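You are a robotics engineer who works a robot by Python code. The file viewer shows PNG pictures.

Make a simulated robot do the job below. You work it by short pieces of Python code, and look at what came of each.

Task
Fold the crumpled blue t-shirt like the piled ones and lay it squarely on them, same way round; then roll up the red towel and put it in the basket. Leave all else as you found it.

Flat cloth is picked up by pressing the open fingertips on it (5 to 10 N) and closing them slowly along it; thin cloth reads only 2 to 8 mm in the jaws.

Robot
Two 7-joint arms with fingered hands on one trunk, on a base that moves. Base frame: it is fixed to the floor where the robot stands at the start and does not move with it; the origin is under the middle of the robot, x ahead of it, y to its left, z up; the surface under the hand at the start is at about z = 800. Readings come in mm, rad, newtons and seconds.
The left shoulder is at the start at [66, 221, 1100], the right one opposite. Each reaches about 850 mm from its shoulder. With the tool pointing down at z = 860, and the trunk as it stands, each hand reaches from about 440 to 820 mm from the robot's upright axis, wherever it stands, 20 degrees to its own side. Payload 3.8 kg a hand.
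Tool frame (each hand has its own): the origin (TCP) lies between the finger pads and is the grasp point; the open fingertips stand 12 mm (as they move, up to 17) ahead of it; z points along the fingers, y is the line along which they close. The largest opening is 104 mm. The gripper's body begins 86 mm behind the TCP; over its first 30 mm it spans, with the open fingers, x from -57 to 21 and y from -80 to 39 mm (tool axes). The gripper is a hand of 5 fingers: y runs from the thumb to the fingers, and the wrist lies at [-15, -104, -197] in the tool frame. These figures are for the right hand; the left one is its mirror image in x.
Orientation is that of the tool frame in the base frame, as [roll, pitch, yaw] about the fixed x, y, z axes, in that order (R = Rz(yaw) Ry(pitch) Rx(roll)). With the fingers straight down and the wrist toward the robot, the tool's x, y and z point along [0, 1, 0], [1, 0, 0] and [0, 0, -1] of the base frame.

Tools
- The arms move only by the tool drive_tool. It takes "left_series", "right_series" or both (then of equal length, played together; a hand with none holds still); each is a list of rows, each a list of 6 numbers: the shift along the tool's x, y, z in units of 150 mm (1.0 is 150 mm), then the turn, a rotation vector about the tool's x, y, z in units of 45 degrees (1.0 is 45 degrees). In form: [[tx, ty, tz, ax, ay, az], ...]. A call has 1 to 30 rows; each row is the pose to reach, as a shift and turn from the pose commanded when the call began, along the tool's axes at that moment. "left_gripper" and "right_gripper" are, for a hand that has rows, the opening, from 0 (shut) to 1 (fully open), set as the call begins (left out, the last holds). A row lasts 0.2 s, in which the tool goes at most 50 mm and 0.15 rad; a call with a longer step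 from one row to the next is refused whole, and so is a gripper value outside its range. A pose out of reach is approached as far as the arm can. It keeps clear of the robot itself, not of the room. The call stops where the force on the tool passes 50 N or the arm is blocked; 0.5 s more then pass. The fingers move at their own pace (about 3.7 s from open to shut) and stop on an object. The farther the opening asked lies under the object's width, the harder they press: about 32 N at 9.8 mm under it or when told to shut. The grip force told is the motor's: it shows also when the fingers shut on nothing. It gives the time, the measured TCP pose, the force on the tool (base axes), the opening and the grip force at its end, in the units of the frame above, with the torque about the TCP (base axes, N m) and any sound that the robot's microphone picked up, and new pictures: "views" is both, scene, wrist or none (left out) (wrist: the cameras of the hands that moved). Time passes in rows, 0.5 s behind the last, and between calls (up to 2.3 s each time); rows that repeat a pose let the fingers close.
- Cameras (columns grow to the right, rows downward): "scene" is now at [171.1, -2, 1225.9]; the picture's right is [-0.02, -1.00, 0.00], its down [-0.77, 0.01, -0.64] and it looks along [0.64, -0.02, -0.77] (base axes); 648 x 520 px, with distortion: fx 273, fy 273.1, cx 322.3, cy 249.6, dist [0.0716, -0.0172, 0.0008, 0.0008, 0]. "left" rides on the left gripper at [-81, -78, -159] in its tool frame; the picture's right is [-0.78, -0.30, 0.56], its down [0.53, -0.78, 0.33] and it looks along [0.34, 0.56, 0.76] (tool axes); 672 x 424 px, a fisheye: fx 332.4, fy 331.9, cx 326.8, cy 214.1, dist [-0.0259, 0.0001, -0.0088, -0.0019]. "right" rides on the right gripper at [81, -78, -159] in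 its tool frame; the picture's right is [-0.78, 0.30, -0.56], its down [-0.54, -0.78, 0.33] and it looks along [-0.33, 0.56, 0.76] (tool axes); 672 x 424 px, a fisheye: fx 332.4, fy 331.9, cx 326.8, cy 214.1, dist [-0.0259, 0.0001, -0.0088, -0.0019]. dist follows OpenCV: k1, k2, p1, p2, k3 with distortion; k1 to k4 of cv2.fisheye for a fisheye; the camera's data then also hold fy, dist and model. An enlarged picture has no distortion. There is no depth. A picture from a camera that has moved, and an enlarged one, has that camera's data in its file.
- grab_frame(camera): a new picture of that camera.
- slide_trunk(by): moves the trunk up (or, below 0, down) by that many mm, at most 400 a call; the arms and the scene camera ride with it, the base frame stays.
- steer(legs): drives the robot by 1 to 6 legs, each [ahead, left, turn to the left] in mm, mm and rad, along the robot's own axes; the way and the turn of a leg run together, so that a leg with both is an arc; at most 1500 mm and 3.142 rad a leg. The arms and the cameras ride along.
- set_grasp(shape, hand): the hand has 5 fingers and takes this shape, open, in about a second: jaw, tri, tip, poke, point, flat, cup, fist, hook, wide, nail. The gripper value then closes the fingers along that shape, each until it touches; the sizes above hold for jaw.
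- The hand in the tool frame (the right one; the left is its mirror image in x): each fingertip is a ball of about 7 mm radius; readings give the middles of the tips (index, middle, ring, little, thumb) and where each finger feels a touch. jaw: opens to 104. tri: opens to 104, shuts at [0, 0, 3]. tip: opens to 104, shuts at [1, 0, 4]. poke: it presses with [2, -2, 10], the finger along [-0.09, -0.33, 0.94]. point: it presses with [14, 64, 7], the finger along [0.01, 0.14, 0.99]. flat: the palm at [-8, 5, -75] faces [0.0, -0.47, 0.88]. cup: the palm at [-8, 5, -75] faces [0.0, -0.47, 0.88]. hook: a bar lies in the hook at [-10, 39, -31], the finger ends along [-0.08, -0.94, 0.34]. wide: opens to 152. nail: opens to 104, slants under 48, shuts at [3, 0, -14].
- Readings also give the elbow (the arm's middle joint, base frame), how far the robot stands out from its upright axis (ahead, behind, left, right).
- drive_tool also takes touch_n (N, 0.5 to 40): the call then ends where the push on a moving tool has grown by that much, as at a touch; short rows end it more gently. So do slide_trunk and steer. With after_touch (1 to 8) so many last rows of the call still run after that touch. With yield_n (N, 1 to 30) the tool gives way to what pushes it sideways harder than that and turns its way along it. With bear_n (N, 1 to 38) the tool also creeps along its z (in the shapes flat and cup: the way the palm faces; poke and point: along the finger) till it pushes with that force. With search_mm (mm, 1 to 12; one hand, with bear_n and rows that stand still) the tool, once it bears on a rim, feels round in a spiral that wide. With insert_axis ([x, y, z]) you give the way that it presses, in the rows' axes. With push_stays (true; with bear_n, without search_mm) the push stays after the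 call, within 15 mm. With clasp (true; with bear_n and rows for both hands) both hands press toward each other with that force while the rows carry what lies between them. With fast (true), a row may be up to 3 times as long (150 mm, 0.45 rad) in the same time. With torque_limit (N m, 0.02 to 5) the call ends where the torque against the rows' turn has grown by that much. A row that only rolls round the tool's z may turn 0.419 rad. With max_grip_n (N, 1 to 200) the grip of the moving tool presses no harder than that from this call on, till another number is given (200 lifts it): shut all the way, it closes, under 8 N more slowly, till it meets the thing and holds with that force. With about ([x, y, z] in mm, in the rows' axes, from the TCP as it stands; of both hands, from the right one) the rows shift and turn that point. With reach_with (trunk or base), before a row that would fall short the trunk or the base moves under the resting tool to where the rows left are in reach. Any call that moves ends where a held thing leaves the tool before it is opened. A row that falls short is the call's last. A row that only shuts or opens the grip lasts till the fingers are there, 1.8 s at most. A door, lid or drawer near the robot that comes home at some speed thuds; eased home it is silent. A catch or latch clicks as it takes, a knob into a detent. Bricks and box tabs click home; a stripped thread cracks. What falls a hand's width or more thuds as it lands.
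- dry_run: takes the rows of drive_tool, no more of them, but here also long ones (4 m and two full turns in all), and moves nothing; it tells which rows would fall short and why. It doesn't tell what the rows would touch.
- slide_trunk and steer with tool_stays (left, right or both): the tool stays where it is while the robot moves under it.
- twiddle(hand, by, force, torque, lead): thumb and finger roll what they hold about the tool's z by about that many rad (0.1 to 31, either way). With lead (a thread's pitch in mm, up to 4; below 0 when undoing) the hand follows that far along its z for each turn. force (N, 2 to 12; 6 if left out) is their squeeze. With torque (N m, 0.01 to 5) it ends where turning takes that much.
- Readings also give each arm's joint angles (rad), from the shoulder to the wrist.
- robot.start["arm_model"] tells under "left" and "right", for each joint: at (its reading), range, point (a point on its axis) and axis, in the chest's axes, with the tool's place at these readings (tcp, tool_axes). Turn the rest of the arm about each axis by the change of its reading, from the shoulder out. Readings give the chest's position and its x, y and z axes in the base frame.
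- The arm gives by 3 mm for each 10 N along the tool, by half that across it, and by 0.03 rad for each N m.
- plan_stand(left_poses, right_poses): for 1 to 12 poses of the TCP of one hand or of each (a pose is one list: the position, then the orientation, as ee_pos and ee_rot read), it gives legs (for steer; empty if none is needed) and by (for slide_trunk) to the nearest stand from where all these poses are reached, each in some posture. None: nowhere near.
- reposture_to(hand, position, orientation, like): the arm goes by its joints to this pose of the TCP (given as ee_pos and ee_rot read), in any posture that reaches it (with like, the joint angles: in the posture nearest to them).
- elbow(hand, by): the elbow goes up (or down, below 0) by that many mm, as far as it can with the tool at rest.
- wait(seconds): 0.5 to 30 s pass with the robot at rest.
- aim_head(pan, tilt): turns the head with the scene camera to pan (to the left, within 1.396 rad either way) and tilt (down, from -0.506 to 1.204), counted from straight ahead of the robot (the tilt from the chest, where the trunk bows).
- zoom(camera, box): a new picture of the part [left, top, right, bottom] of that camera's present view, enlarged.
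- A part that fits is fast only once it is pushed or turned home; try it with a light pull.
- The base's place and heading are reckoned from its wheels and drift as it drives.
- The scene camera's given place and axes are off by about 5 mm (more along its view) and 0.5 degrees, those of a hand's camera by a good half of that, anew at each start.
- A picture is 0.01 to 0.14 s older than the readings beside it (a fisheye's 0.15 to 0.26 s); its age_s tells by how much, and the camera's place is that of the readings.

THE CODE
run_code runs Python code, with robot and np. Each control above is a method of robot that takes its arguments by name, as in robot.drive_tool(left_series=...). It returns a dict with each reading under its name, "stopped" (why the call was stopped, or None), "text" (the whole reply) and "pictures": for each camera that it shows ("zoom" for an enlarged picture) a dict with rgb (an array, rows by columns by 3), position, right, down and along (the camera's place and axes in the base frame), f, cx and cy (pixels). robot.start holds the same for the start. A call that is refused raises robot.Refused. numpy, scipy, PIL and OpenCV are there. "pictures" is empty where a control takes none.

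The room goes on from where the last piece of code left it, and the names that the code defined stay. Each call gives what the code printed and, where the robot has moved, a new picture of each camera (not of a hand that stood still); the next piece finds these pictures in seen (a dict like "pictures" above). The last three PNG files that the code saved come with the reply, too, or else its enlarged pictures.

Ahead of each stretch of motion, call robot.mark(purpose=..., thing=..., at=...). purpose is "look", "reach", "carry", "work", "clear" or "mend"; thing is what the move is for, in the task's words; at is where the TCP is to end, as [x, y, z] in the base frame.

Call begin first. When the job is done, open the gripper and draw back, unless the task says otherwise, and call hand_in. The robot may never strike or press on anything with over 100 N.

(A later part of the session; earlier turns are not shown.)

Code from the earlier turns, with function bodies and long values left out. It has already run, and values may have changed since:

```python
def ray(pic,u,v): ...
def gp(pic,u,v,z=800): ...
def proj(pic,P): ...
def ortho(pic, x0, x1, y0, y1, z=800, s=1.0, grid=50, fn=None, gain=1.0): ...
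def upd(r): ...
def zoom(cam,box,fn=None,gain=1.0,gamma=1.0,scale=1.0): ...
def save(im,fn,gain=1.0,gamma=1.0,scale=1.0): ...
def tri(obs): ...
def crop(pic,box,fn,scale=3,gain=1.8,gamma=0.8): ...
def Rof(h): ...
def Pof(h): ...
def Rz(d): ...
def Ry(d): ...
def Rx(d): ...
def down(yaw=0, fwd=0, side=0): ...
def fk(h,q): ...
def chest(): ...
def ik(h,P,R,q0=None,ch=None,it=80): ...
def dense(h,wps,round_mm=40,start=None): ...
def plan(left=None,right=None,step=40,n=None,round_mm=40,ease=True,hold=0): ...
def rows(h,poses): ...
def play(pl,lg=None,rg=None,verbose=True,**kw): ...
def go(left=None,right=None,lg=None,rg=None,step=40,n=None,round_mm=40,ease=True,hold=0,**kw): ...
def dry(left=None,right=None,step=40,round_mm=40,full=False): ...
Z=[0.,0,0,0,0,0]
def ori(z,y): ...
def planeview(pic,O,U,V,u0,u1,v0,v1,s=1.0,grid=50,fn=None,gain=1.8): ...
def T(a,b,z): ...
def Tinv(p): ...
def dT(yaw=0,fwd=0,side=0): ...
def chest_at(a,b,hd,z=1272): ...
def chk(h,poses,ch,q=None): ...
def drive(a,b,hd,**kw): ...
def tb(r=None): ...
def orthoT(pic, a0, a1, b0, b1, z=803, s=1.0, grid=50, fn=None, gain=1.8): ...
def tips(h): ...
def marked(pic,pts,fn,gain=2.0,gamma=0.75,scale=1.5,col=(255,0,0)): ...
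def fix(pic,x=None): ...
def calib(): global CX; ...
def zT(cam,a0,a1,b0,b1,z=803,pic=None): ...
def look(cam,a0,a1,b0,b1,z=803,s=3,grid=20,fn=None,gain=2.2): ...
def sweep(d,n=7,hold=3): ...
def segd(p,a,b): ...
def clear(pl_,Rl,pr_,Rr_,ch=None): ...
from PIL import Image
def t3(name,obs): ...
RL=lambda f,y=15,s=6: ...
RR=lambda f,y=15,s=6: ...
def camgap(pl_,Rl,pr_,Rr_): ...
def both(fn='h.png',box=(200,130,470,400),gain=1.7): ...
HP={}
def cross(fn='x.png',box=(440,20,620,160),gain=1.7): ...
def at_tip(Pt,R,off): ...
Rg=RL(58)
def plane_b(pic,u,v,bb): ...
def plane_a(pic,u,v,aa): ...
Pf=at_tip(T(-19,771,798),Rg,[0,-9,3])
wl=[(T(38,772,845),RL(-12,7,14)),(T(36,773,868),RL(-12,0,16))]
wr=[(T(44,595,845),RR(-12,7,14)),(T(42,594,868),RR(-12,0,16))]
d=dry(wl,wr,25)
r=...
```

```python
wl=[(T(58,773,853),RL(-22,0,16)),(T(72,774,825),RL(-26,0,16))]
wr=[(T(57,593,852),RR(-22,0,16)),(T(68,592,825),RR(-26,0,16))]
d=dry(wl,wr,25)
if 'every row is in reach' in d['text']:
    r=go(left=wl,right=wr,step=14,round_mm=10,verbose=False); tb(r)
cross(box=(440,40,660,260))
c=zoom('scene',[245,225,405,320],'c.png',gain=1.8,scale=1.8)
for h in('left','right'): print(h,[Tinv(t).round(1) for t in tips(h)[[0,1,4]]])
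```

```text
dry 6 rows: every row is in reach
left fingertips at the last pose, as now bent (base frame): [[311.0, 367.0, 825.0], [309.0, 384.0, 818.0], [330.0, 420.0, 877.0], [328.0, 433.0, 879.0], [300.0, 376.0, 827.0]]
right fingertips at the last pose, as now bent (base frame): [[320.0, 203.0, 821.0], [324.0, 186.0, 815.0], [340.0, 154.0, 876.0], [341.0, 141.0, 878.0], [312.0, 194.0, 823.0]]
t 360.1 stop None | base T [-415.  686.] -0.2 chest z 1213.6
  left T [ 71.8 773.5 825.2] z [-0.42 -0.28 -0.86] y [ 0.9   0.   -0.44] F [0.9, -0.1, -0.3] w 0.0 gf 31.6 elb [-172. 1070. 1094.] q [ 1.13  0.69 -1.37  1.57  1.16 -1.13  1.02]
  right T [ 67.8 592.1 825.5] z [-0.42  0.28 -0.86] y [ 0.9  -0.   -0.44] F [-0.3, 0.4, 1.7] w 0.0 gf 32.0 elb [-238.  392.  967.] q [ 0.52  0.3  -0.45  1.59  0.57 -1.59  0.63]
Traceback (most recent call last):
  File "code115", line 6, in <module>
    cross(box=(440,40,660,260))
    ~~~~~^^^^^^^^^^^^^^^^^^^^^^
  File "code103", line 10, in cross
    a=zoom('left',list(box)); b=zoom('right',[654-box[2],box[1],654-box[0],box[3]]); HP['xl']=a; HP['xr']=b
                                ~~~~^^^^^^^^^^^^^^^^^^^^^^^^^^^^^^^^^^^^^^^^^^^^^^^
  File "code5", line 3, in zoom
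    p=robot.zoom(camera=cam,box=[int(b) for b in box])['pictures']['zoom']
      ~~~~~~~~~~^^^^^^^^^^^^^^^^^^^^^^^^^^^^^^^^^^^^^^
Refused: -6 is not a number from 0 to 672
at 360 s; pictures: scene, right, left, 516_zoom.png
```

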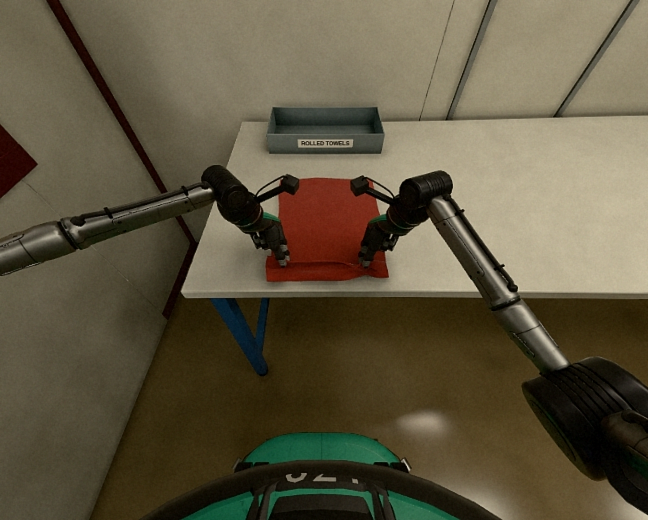

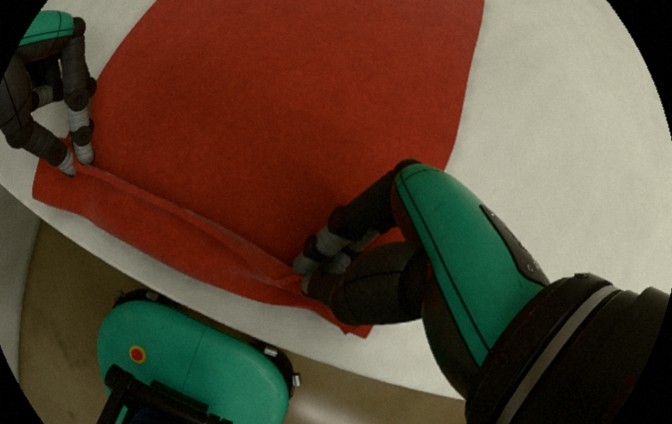

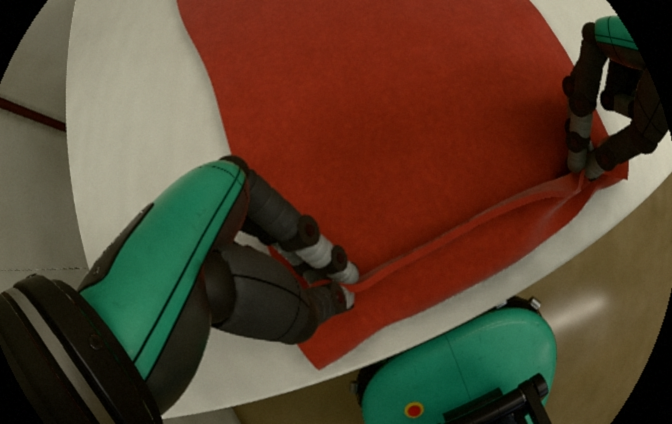

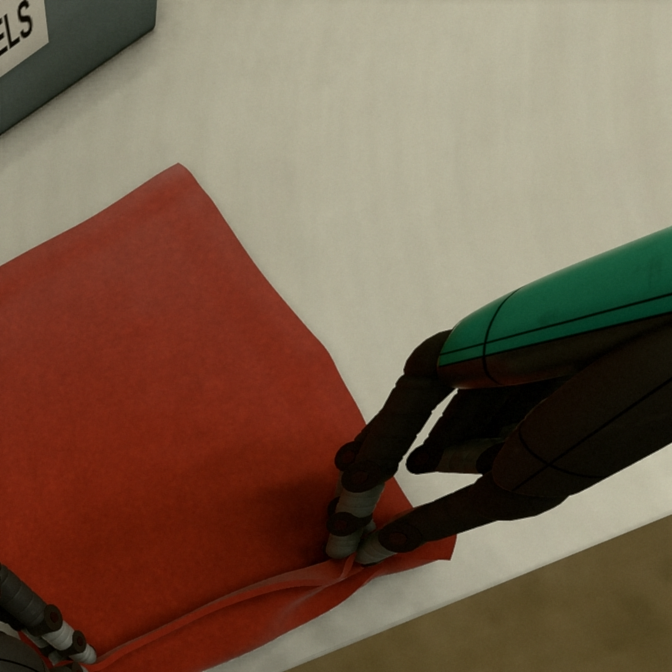

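```python
c=zoom('scene',[250,220,400,310],'c.png',gain=1.8,scale=1.9)
a=zoom('left',[520,110,650,240],'a.png',gain=2.2,scale=1.3)
b=zoom('right',[220,220,400,380],'b.png',gain=2.0,scale=1.3)
for h in('left','right'): print(h,[Tinv(t).round(1) for t in tips(h)[[0,1,4]]])
```

```text
left [array([ 70.9, 763.8, 824.5]), array([ 70.4, 780.8, 817.7]), array([ 60.9, 772.9, 827.4])]
right [array([ 70.7, 601.1, 822.4]), array([ 74. , 583.1, 816.1]), array([ 63.2, 590.3, 824.7])]
at 360 s; pictures: c.png, a.png, b.png
```

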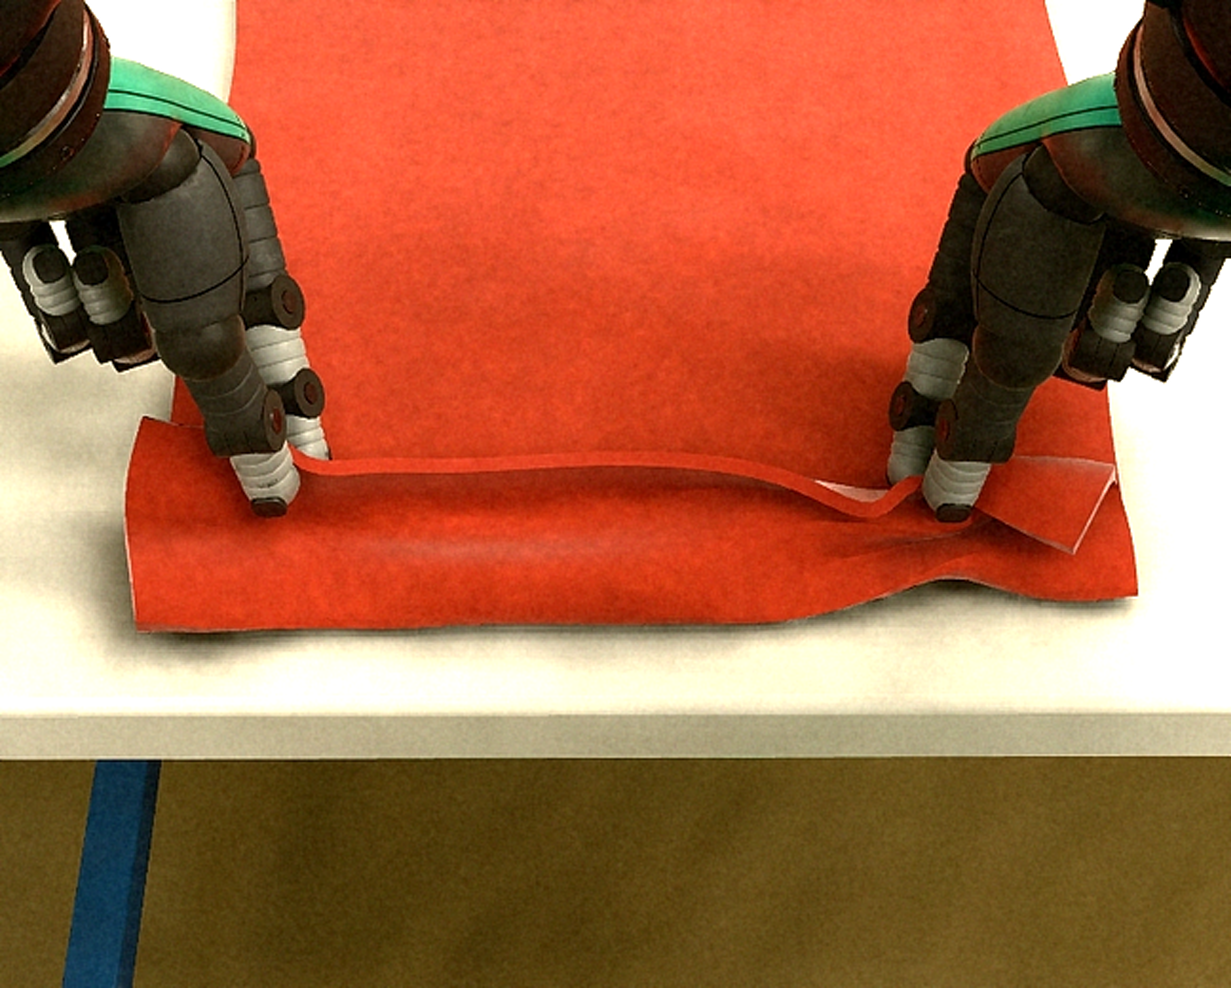

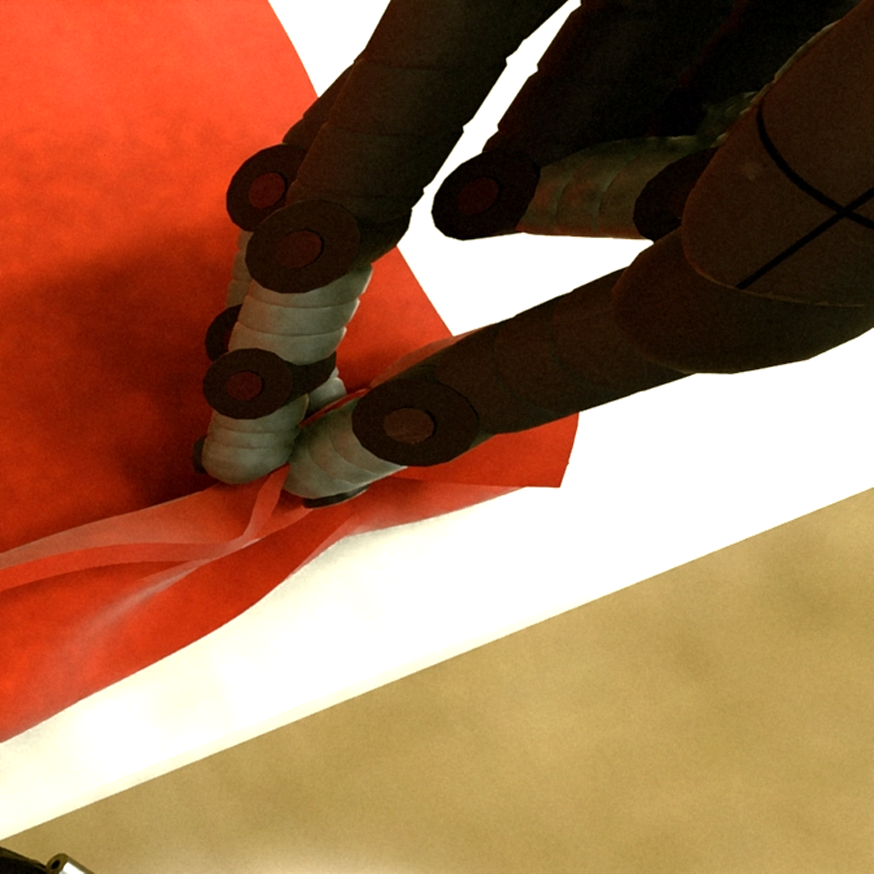

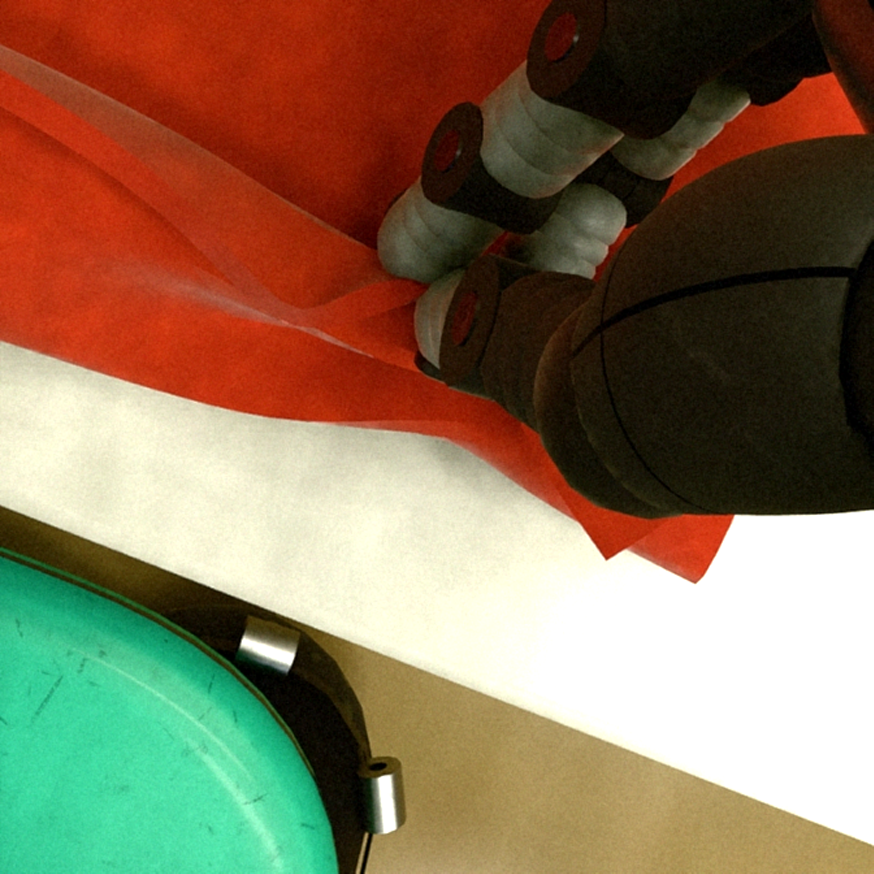

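```python
robot.mark(purpose='clear',thing='red towel',at=T(110,590,860).tolist())
def thumbpose(a,b,z,R,g): return (at_tip(T(a,b,z),R,[0,-g,3]),R)
wl=[thumbpose(64,773,826,RL(-10,3,12),15),thumbpose(70,773,823,RL(8,8,9),22),thumbpose(96,773,819,RL(14,12,6),23),thumbpose(99,773,850,RL(14,12,6),23)]
wr=[thumbpose(65,589,824,RR(-10,3,12),14),thumbpose(70,586,821,RR(8,8,9),22),thumbpose(108,578,818,RR(14,12,6),23),thumbpose(108,582,850,RR(14,12,6),23)]
d=dry(wl,wr,20)
if 'every row is in reach' in d['text']:
    r=go(left=wl,right=wr,lg=0.3,rg=0.3,n=17,round_mm=4,verbose=False); tb(r)
c=zoom('scene',[250,220,400,310],'c.png',gain=1.8,scale=1.9)
cross(box=(380,60,640,320))
both('h.png',(200,160,500,424))
```

```text
dry 17 rows: every row is in reach
left fingertips at the last pose, as now bent (base frame): [[358.0, 366.0, 856.0], [365.0, 383.0, 853.0], [346.0, 409.0, 918.0], [345.0, 422.0, 921.0], [350.0, 376.0, 853.0]]
right fingertips at the last pose, as now bent (base frame): [[381.0, 201.0, 855.0], [392.0, 185.0, 856.0], [369.0, 157.0, 917.0], [370.0, 144.0, 920.0], [376.0, 190.0, 853.0]]
t 363.8 stop None | base T [-415.  686.] -0.2 chest z 1213.9
  left T [120.7 769.7 858.1] z [ 0.21 -0.15 -0.97] y [ 0.95 -0.2   0.24] F [0.5, 0.4, 0.0] w 32.7 gf 0.0 elb [-201. 1100. 1089.] q [ 1.04  0.82 -1.42  1.86  0.31 -0.83  1.23]
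  right T [129.2 585.5 857.4] z [ 0.21  0.15 -0.97] y [0.95 0.2  0.24] F [-0.2, 0.0, 0.1] w 33.1 gf 0.0 elb [-281.  346.  963.] q [ 0.38  0.47 -0.54  1.84  0.28 -0.98  0.48]
at 364 s; pictures: scene, right, left, c.png, x.png, h.png
```

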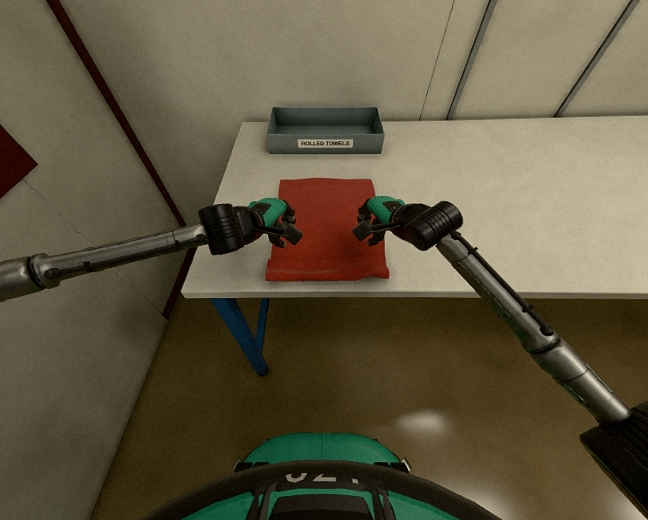

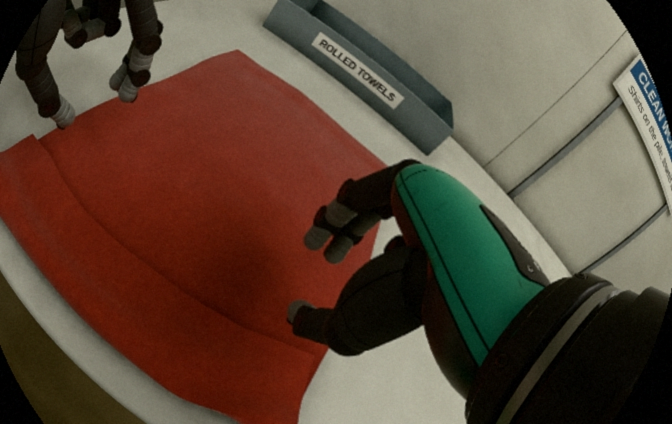

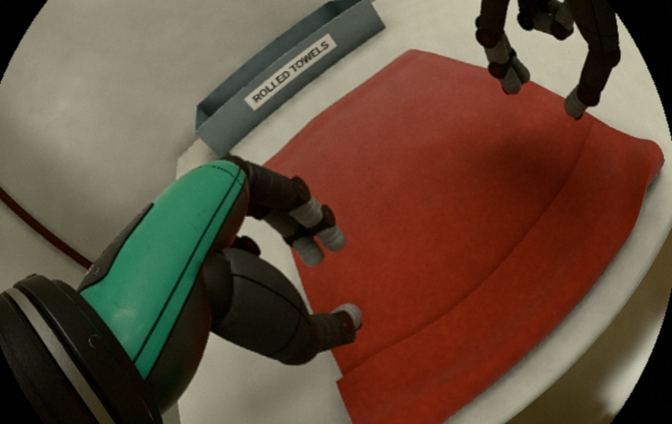

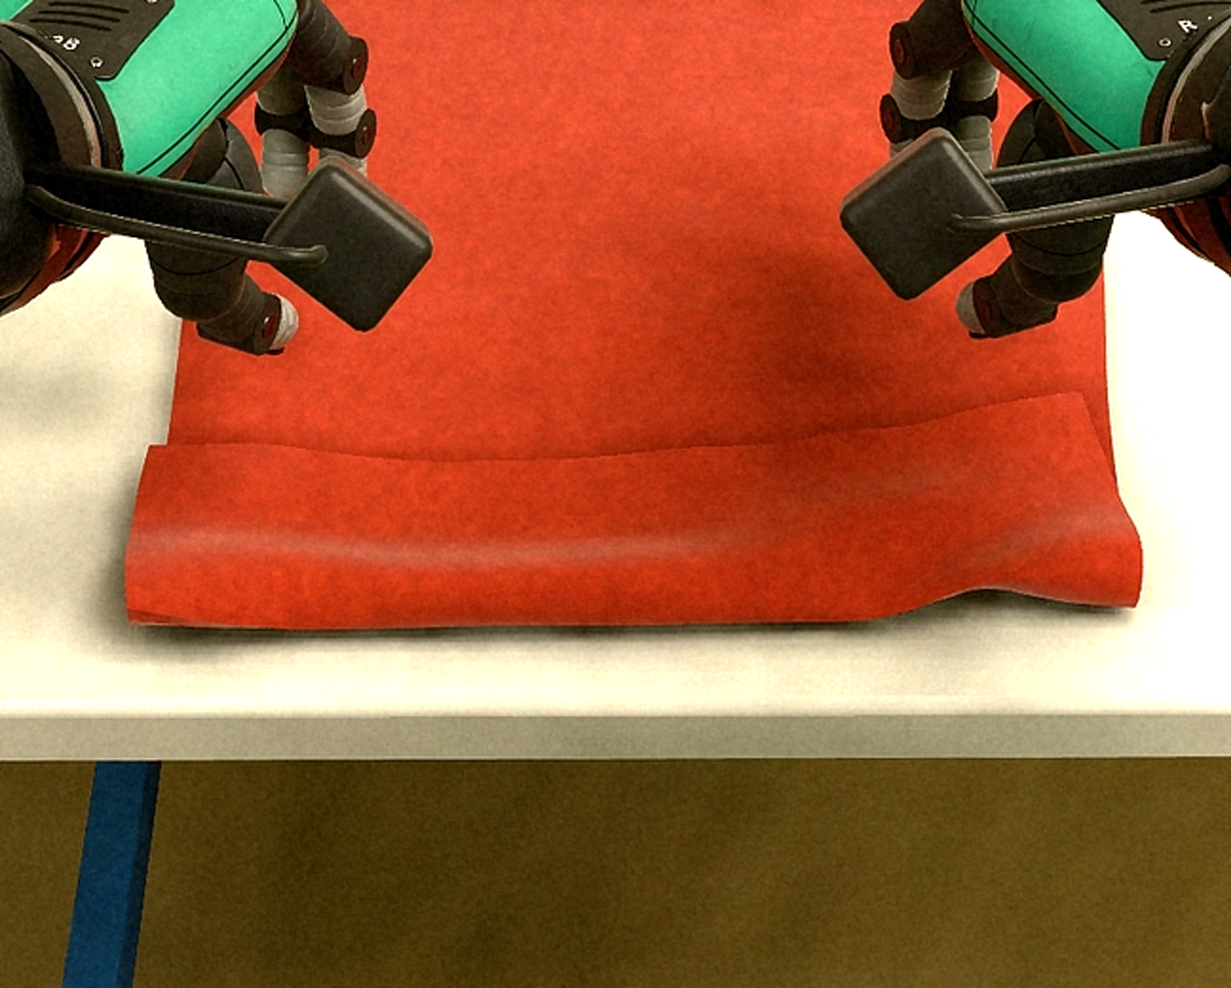

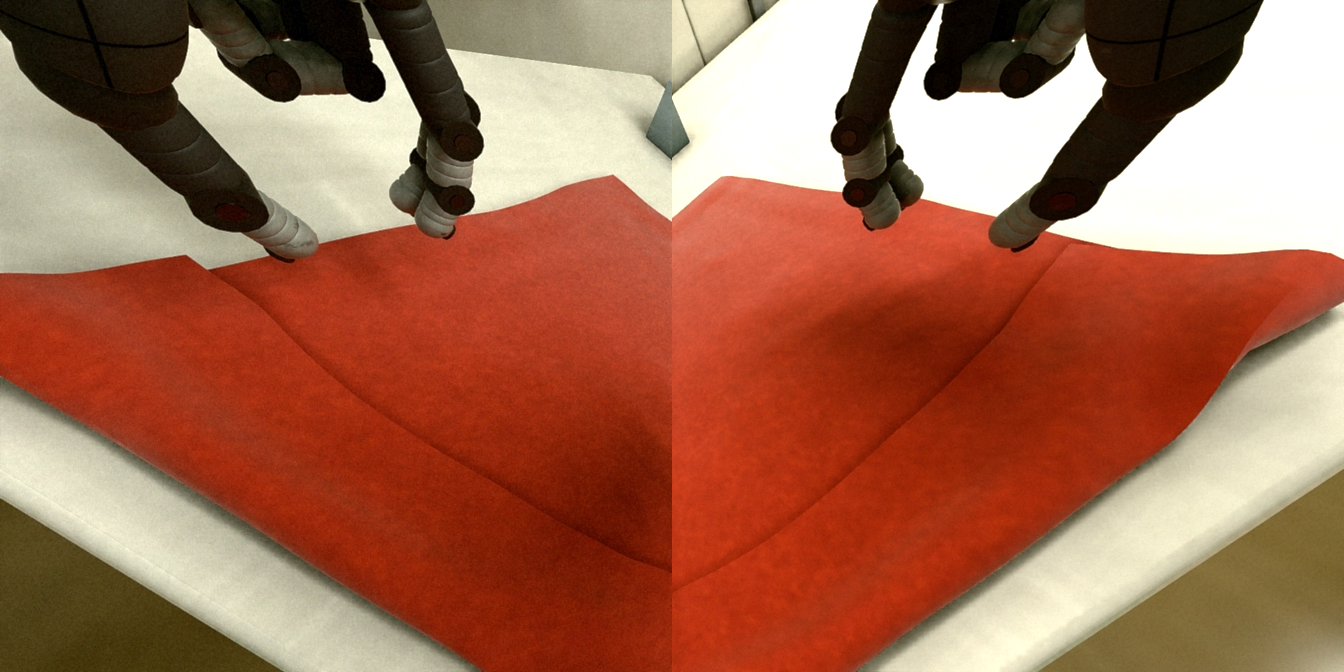

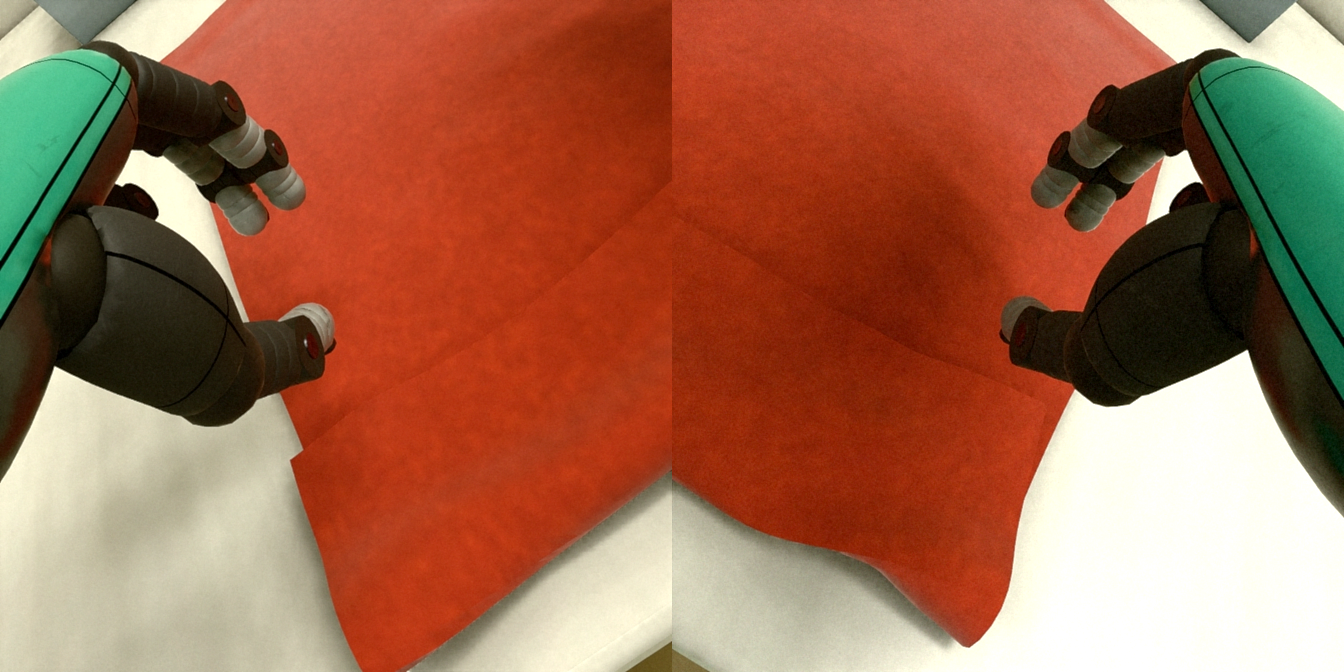

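```python
def three(a0,a1,z,fn='o1.png',s=3,b0=510,b1=860):
    os_=[]
    for cam in('scene','left','right'):
        try: p,o=look(cam,a0,a1,b0,b1,z=z,s=s,grid=20,gain=1.6); os_.append(np.array(o)); HP['o'+cam]=p
        except Exception as e: print(cam,e)
    Image.fromarray(np.vstack(os_)).save(fn)
three(0,140,808)
for h in('left','right'): print(Tinv(np.array(HP['o'+h]['position'])).round())
print(Tinv(np.array(HP['oscene']['position'])).round())
```

```text
[  -7.  731. 1000.]
[   3.  625. 1000.]
[-298.  685. 1330.]
at 364 s; pictures: o1.png
```

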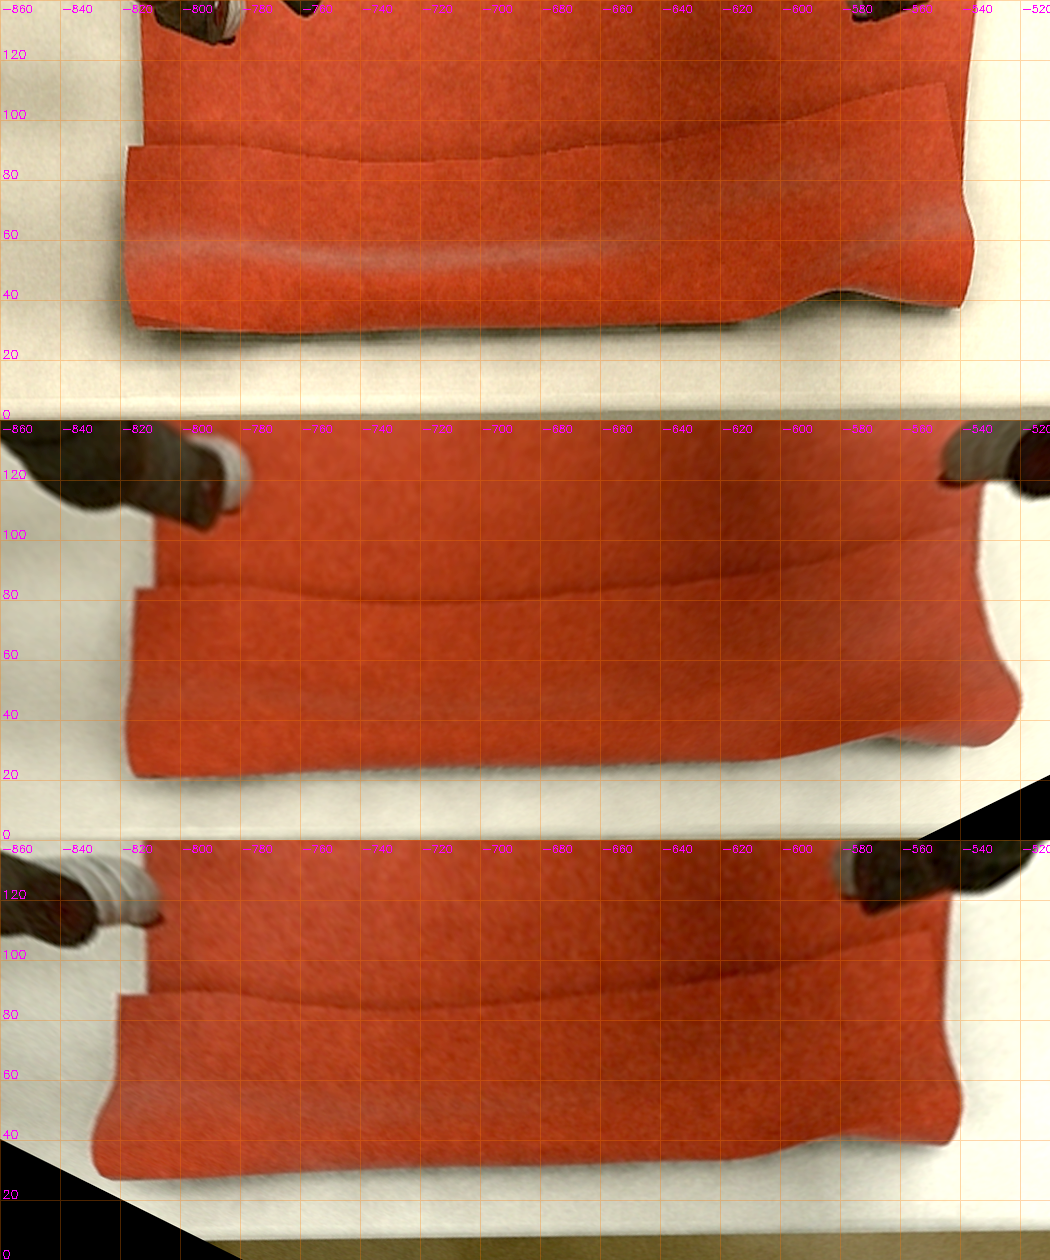

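```python
Rl,Rr=RL(10,8,15),RR(10,8,15)
print(camgap(T(33,752,815),Rl,T(44,612,815),Rr),camgap(T(90,753,828),RL(-25,0,21),T(100,611,828),RR(-25,0,21)))
wl=[(T(45,756,852),Rl),(T(33.5,752,840),Rl),(T(33.5,752,824),Rl)]
wr=[(T(56,607,852),Rr),(T(44,612,840),Rr),(T(44,612,824),Rr)]
d=dry(wl,wr,25)
if 'every row is in reach' in d['text']:
    robot.mark(purpose='reach',thing='red towel',at=T(44,612,816).tolist())
    r=go(left=wl,right=wr,lg=0.25,rg=0.25,step=22,round_mm=10,verbose=False); tb(r)
    r=go(left=[(T(33.5,752,818),Rl)],right=[(T(44,612,818),Rr)],n=2,ease=False,touch_n=4,verbose=False)
    r=robot.drive_tool(left_series=[Z]*4,right_series=[Z]*4,bear_n=3); upd(r); tb(r)
for h in('left','right'): print(h,[Tinv(t).round(1) for t in tips(h)[[0,1,4]]])
c=zoom('scene',[250,220,400,310],'c.png',gain=1.8,scale=1.9)
both('h.png',(230,170,450,390))
```

```text
96.98989079158265 105.19735459599406
dry 7 rows: every row is in reach
left fingertips at the last pose, as now bent (base frame): [[296.0, 341.0, 827.0], [298.0, 358.0, 822.0], [262.0, 392.0, 869.0], [262.0, 405.0, 873.0], [251.0, 353.0, 817.0]]
right fingertips at the last pose, as now bent (base frame): [[313.0, 227.0, 826.0], [317.0, 211.0, 822.0], [285.0, 173.0, 868.0], [286.0, 161.0, 872.0], [270.0, 210.0, 817.0]]
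t 365.9 stop None | base T [-415.  686.] -0.2 chest z 1213.1
  left T [ 33.5 751.7 824.1] z [ 0.13 -0.28 -0.95] y [ 0.97 -0.14  0.18] F [0.6, 0.3, -0.3] w 27.4 gf 0.1 elb [-239. 1120. 1070.] q [ 0.86  0.91 -1.42  2.05  0.16 -0.83  1.46]
  right T [ 44.1 612.6 823.6] z [ 0.13  0.28 -0.95] y [0.98 0.13 0.18] F [-0.1, 0.1, 0.2] w 27.4 gf 0.1 elb [-350.  343.  945.] q [ 0.11  0.48 -0.51  2.03  0.22 -0.95  0.63]
t 367.8 stop None | base T [-415.  686.] -0.2 chest z 1213.2
  left T [ 33.6 750.8 814.7] z [ 0.13 -0.28 -0.95] y [ 0.98 -0.13  0.17] F [-0.2, 0.4, 1.9] w 27.4 gf 0.0 elb [-239. 1116. 1065.] q [ 0.85  0.89 -1.42  2.02  0.15 -0.83  1.47]
  right T [ 44.5 613.1 815.4] z [ 0.14  0.29 -0.95] y [0.97 0.14 0.18] F [0.4, -0.3, 2.4] w 27.7 gf 0.0 elb [-351.  342.  945.] q [ 0.11  0.48 -0.51  2.    0.23 -0.92  0.62]
   | right_touch: [-, -, -, -, [-5.8, -22.1, 11.3]]
left [array([ 52.6, 739.2, 816.4]), array([ 54.7, 756.1, 811.5]), array([ 13.5, 753.9, 809.3])]
right [array([ 62.9, 625.5, 818.3]), array([ 66.5, 608.7, 811.9]), array([ 24.4, 610.7, 808.8])]
at 368 s; pictures: scene, right, left, c.png, h.png
```

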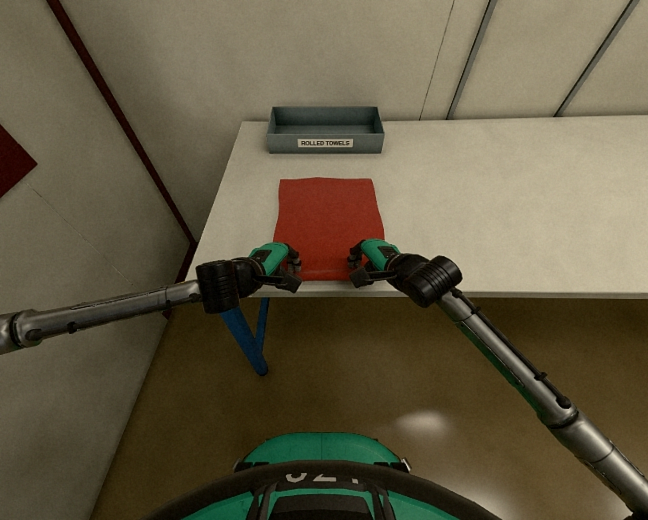

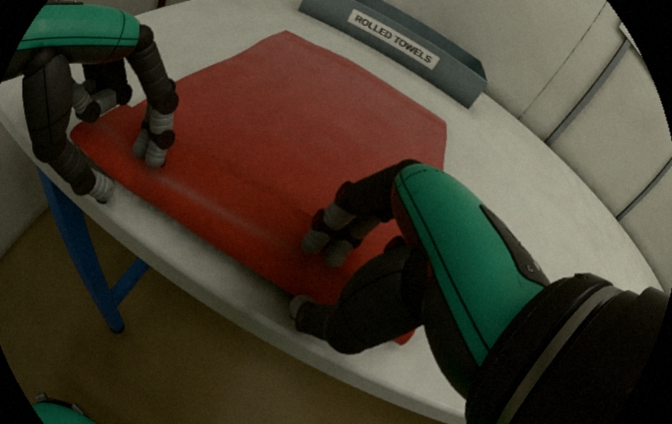

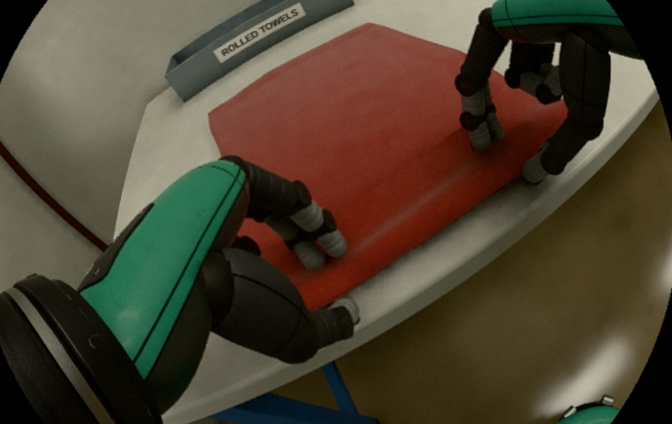

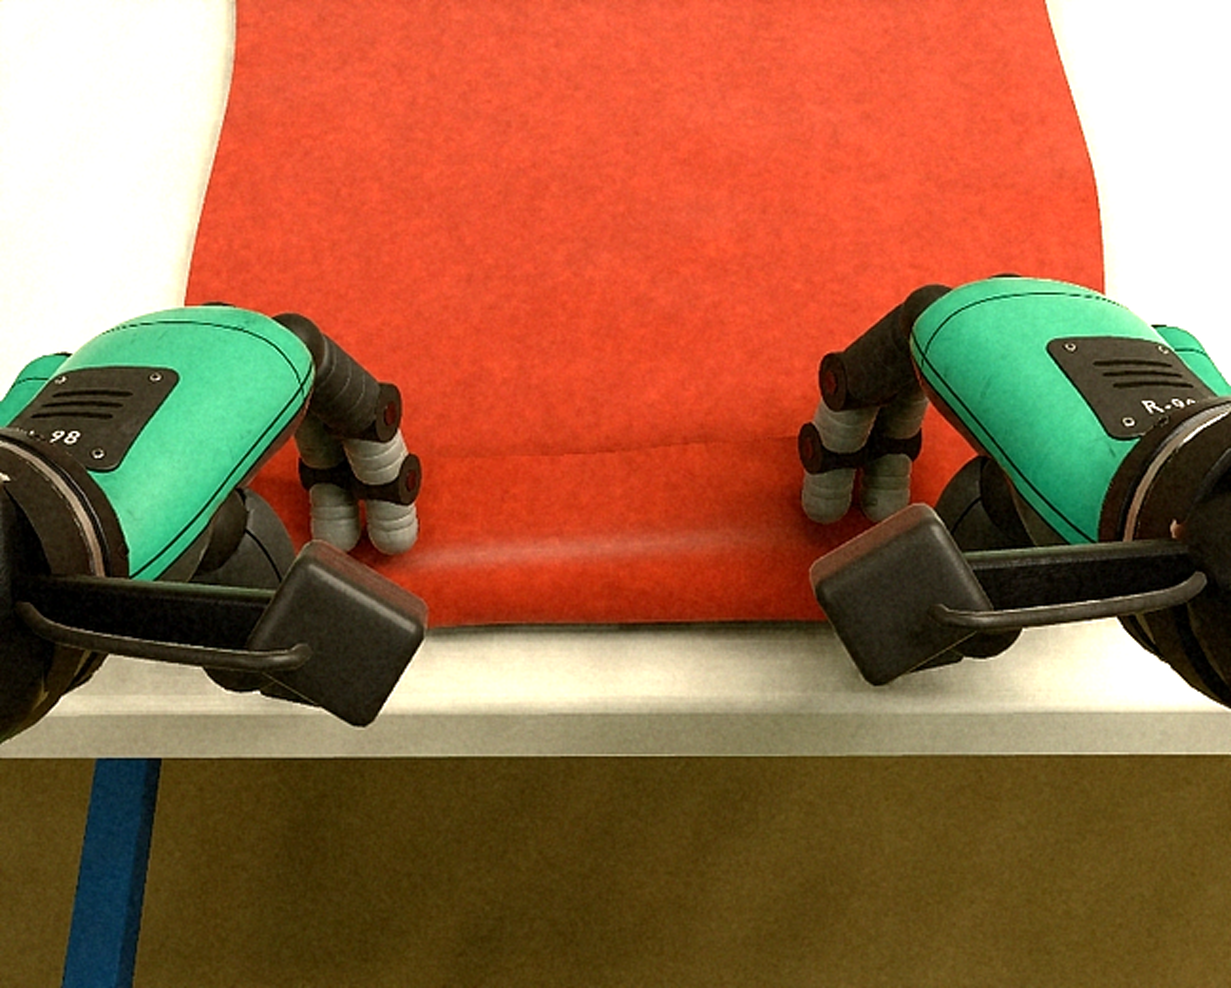

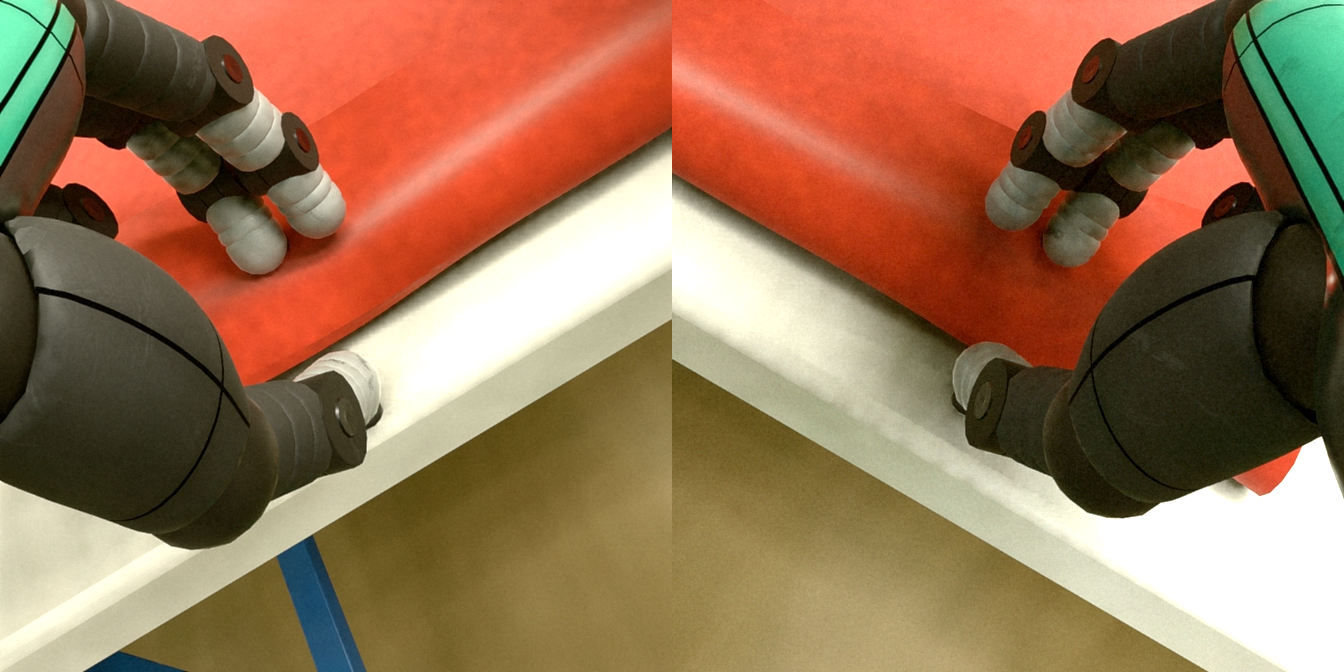

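```python
def hsweep(h,d,n=5,hold=2,dz=0):
    p0,R=Pof(h),Rof(h); yh=R[:,1].copy(); yh[2]=0; yh/=np.linalg.norm(yh)
    return rows(h,[(p0+(yh*d+np.array([0,0,dz]))*min(1,(i+1)/n),R) for i in range(n+hold)])
r=robot.drive_tool(left_series=hsweep('left',7),right_series=hsweep('right',7),left_gripper=0,right_gripper=0,bear_n=3); upd(r); tb(r)
print(r['left_fingertips'],r['right_fingertips'])
c=zoom('scene',[250,220,400,310],'c.png',gain=1.8,scale=1.9)
both('h.png',(230,170,450,390))
cross(box=(400,40,640,280))
```

```text
t 369.7 stop None | base T [-415.  686.] -0.2 chest z 1212.9
  left T [ 39.6 749.9 818. ] z [ 0.13 -0.28 -0.95] y [ 0.98 -0.13  0.17] F [-0.6, 0.5, 4.7] w 0.0 gf 32.1 elb [-236. 1115. 1066.] q [ 0.86  0.88 -1.41  2.01  0.17 -0.83  1.46]
  right T [ 51.8 613.7 817.5] z [ 0.14  0.29 -0.95] y [0.97 0.14 0.18] F [0.7, 0.2, 4.1] w 0.0 gf 31.6 elb [-344.  344.  945.] q [ 0.13  0.47 -0.51  1.98  0.24 -0.92  0.61]
[[-9.6, 2.8, 4.0], [8.6, 5.5, 3.3], [25.0, -7.3, -59.1], [36.4, -7.7, -66.0], [-0.3, -8.5, 3.7]] [[10.0, 2.5, 4.1], [-6.8, 6.2, 4.4], [-24.9, -7.3, -58.5], [-35.8, -7.9, -65.2], [1.9, -8.4, 3.5]]
at 370 s; pictures: scene, right, left, c.png, h.png, x.png
```

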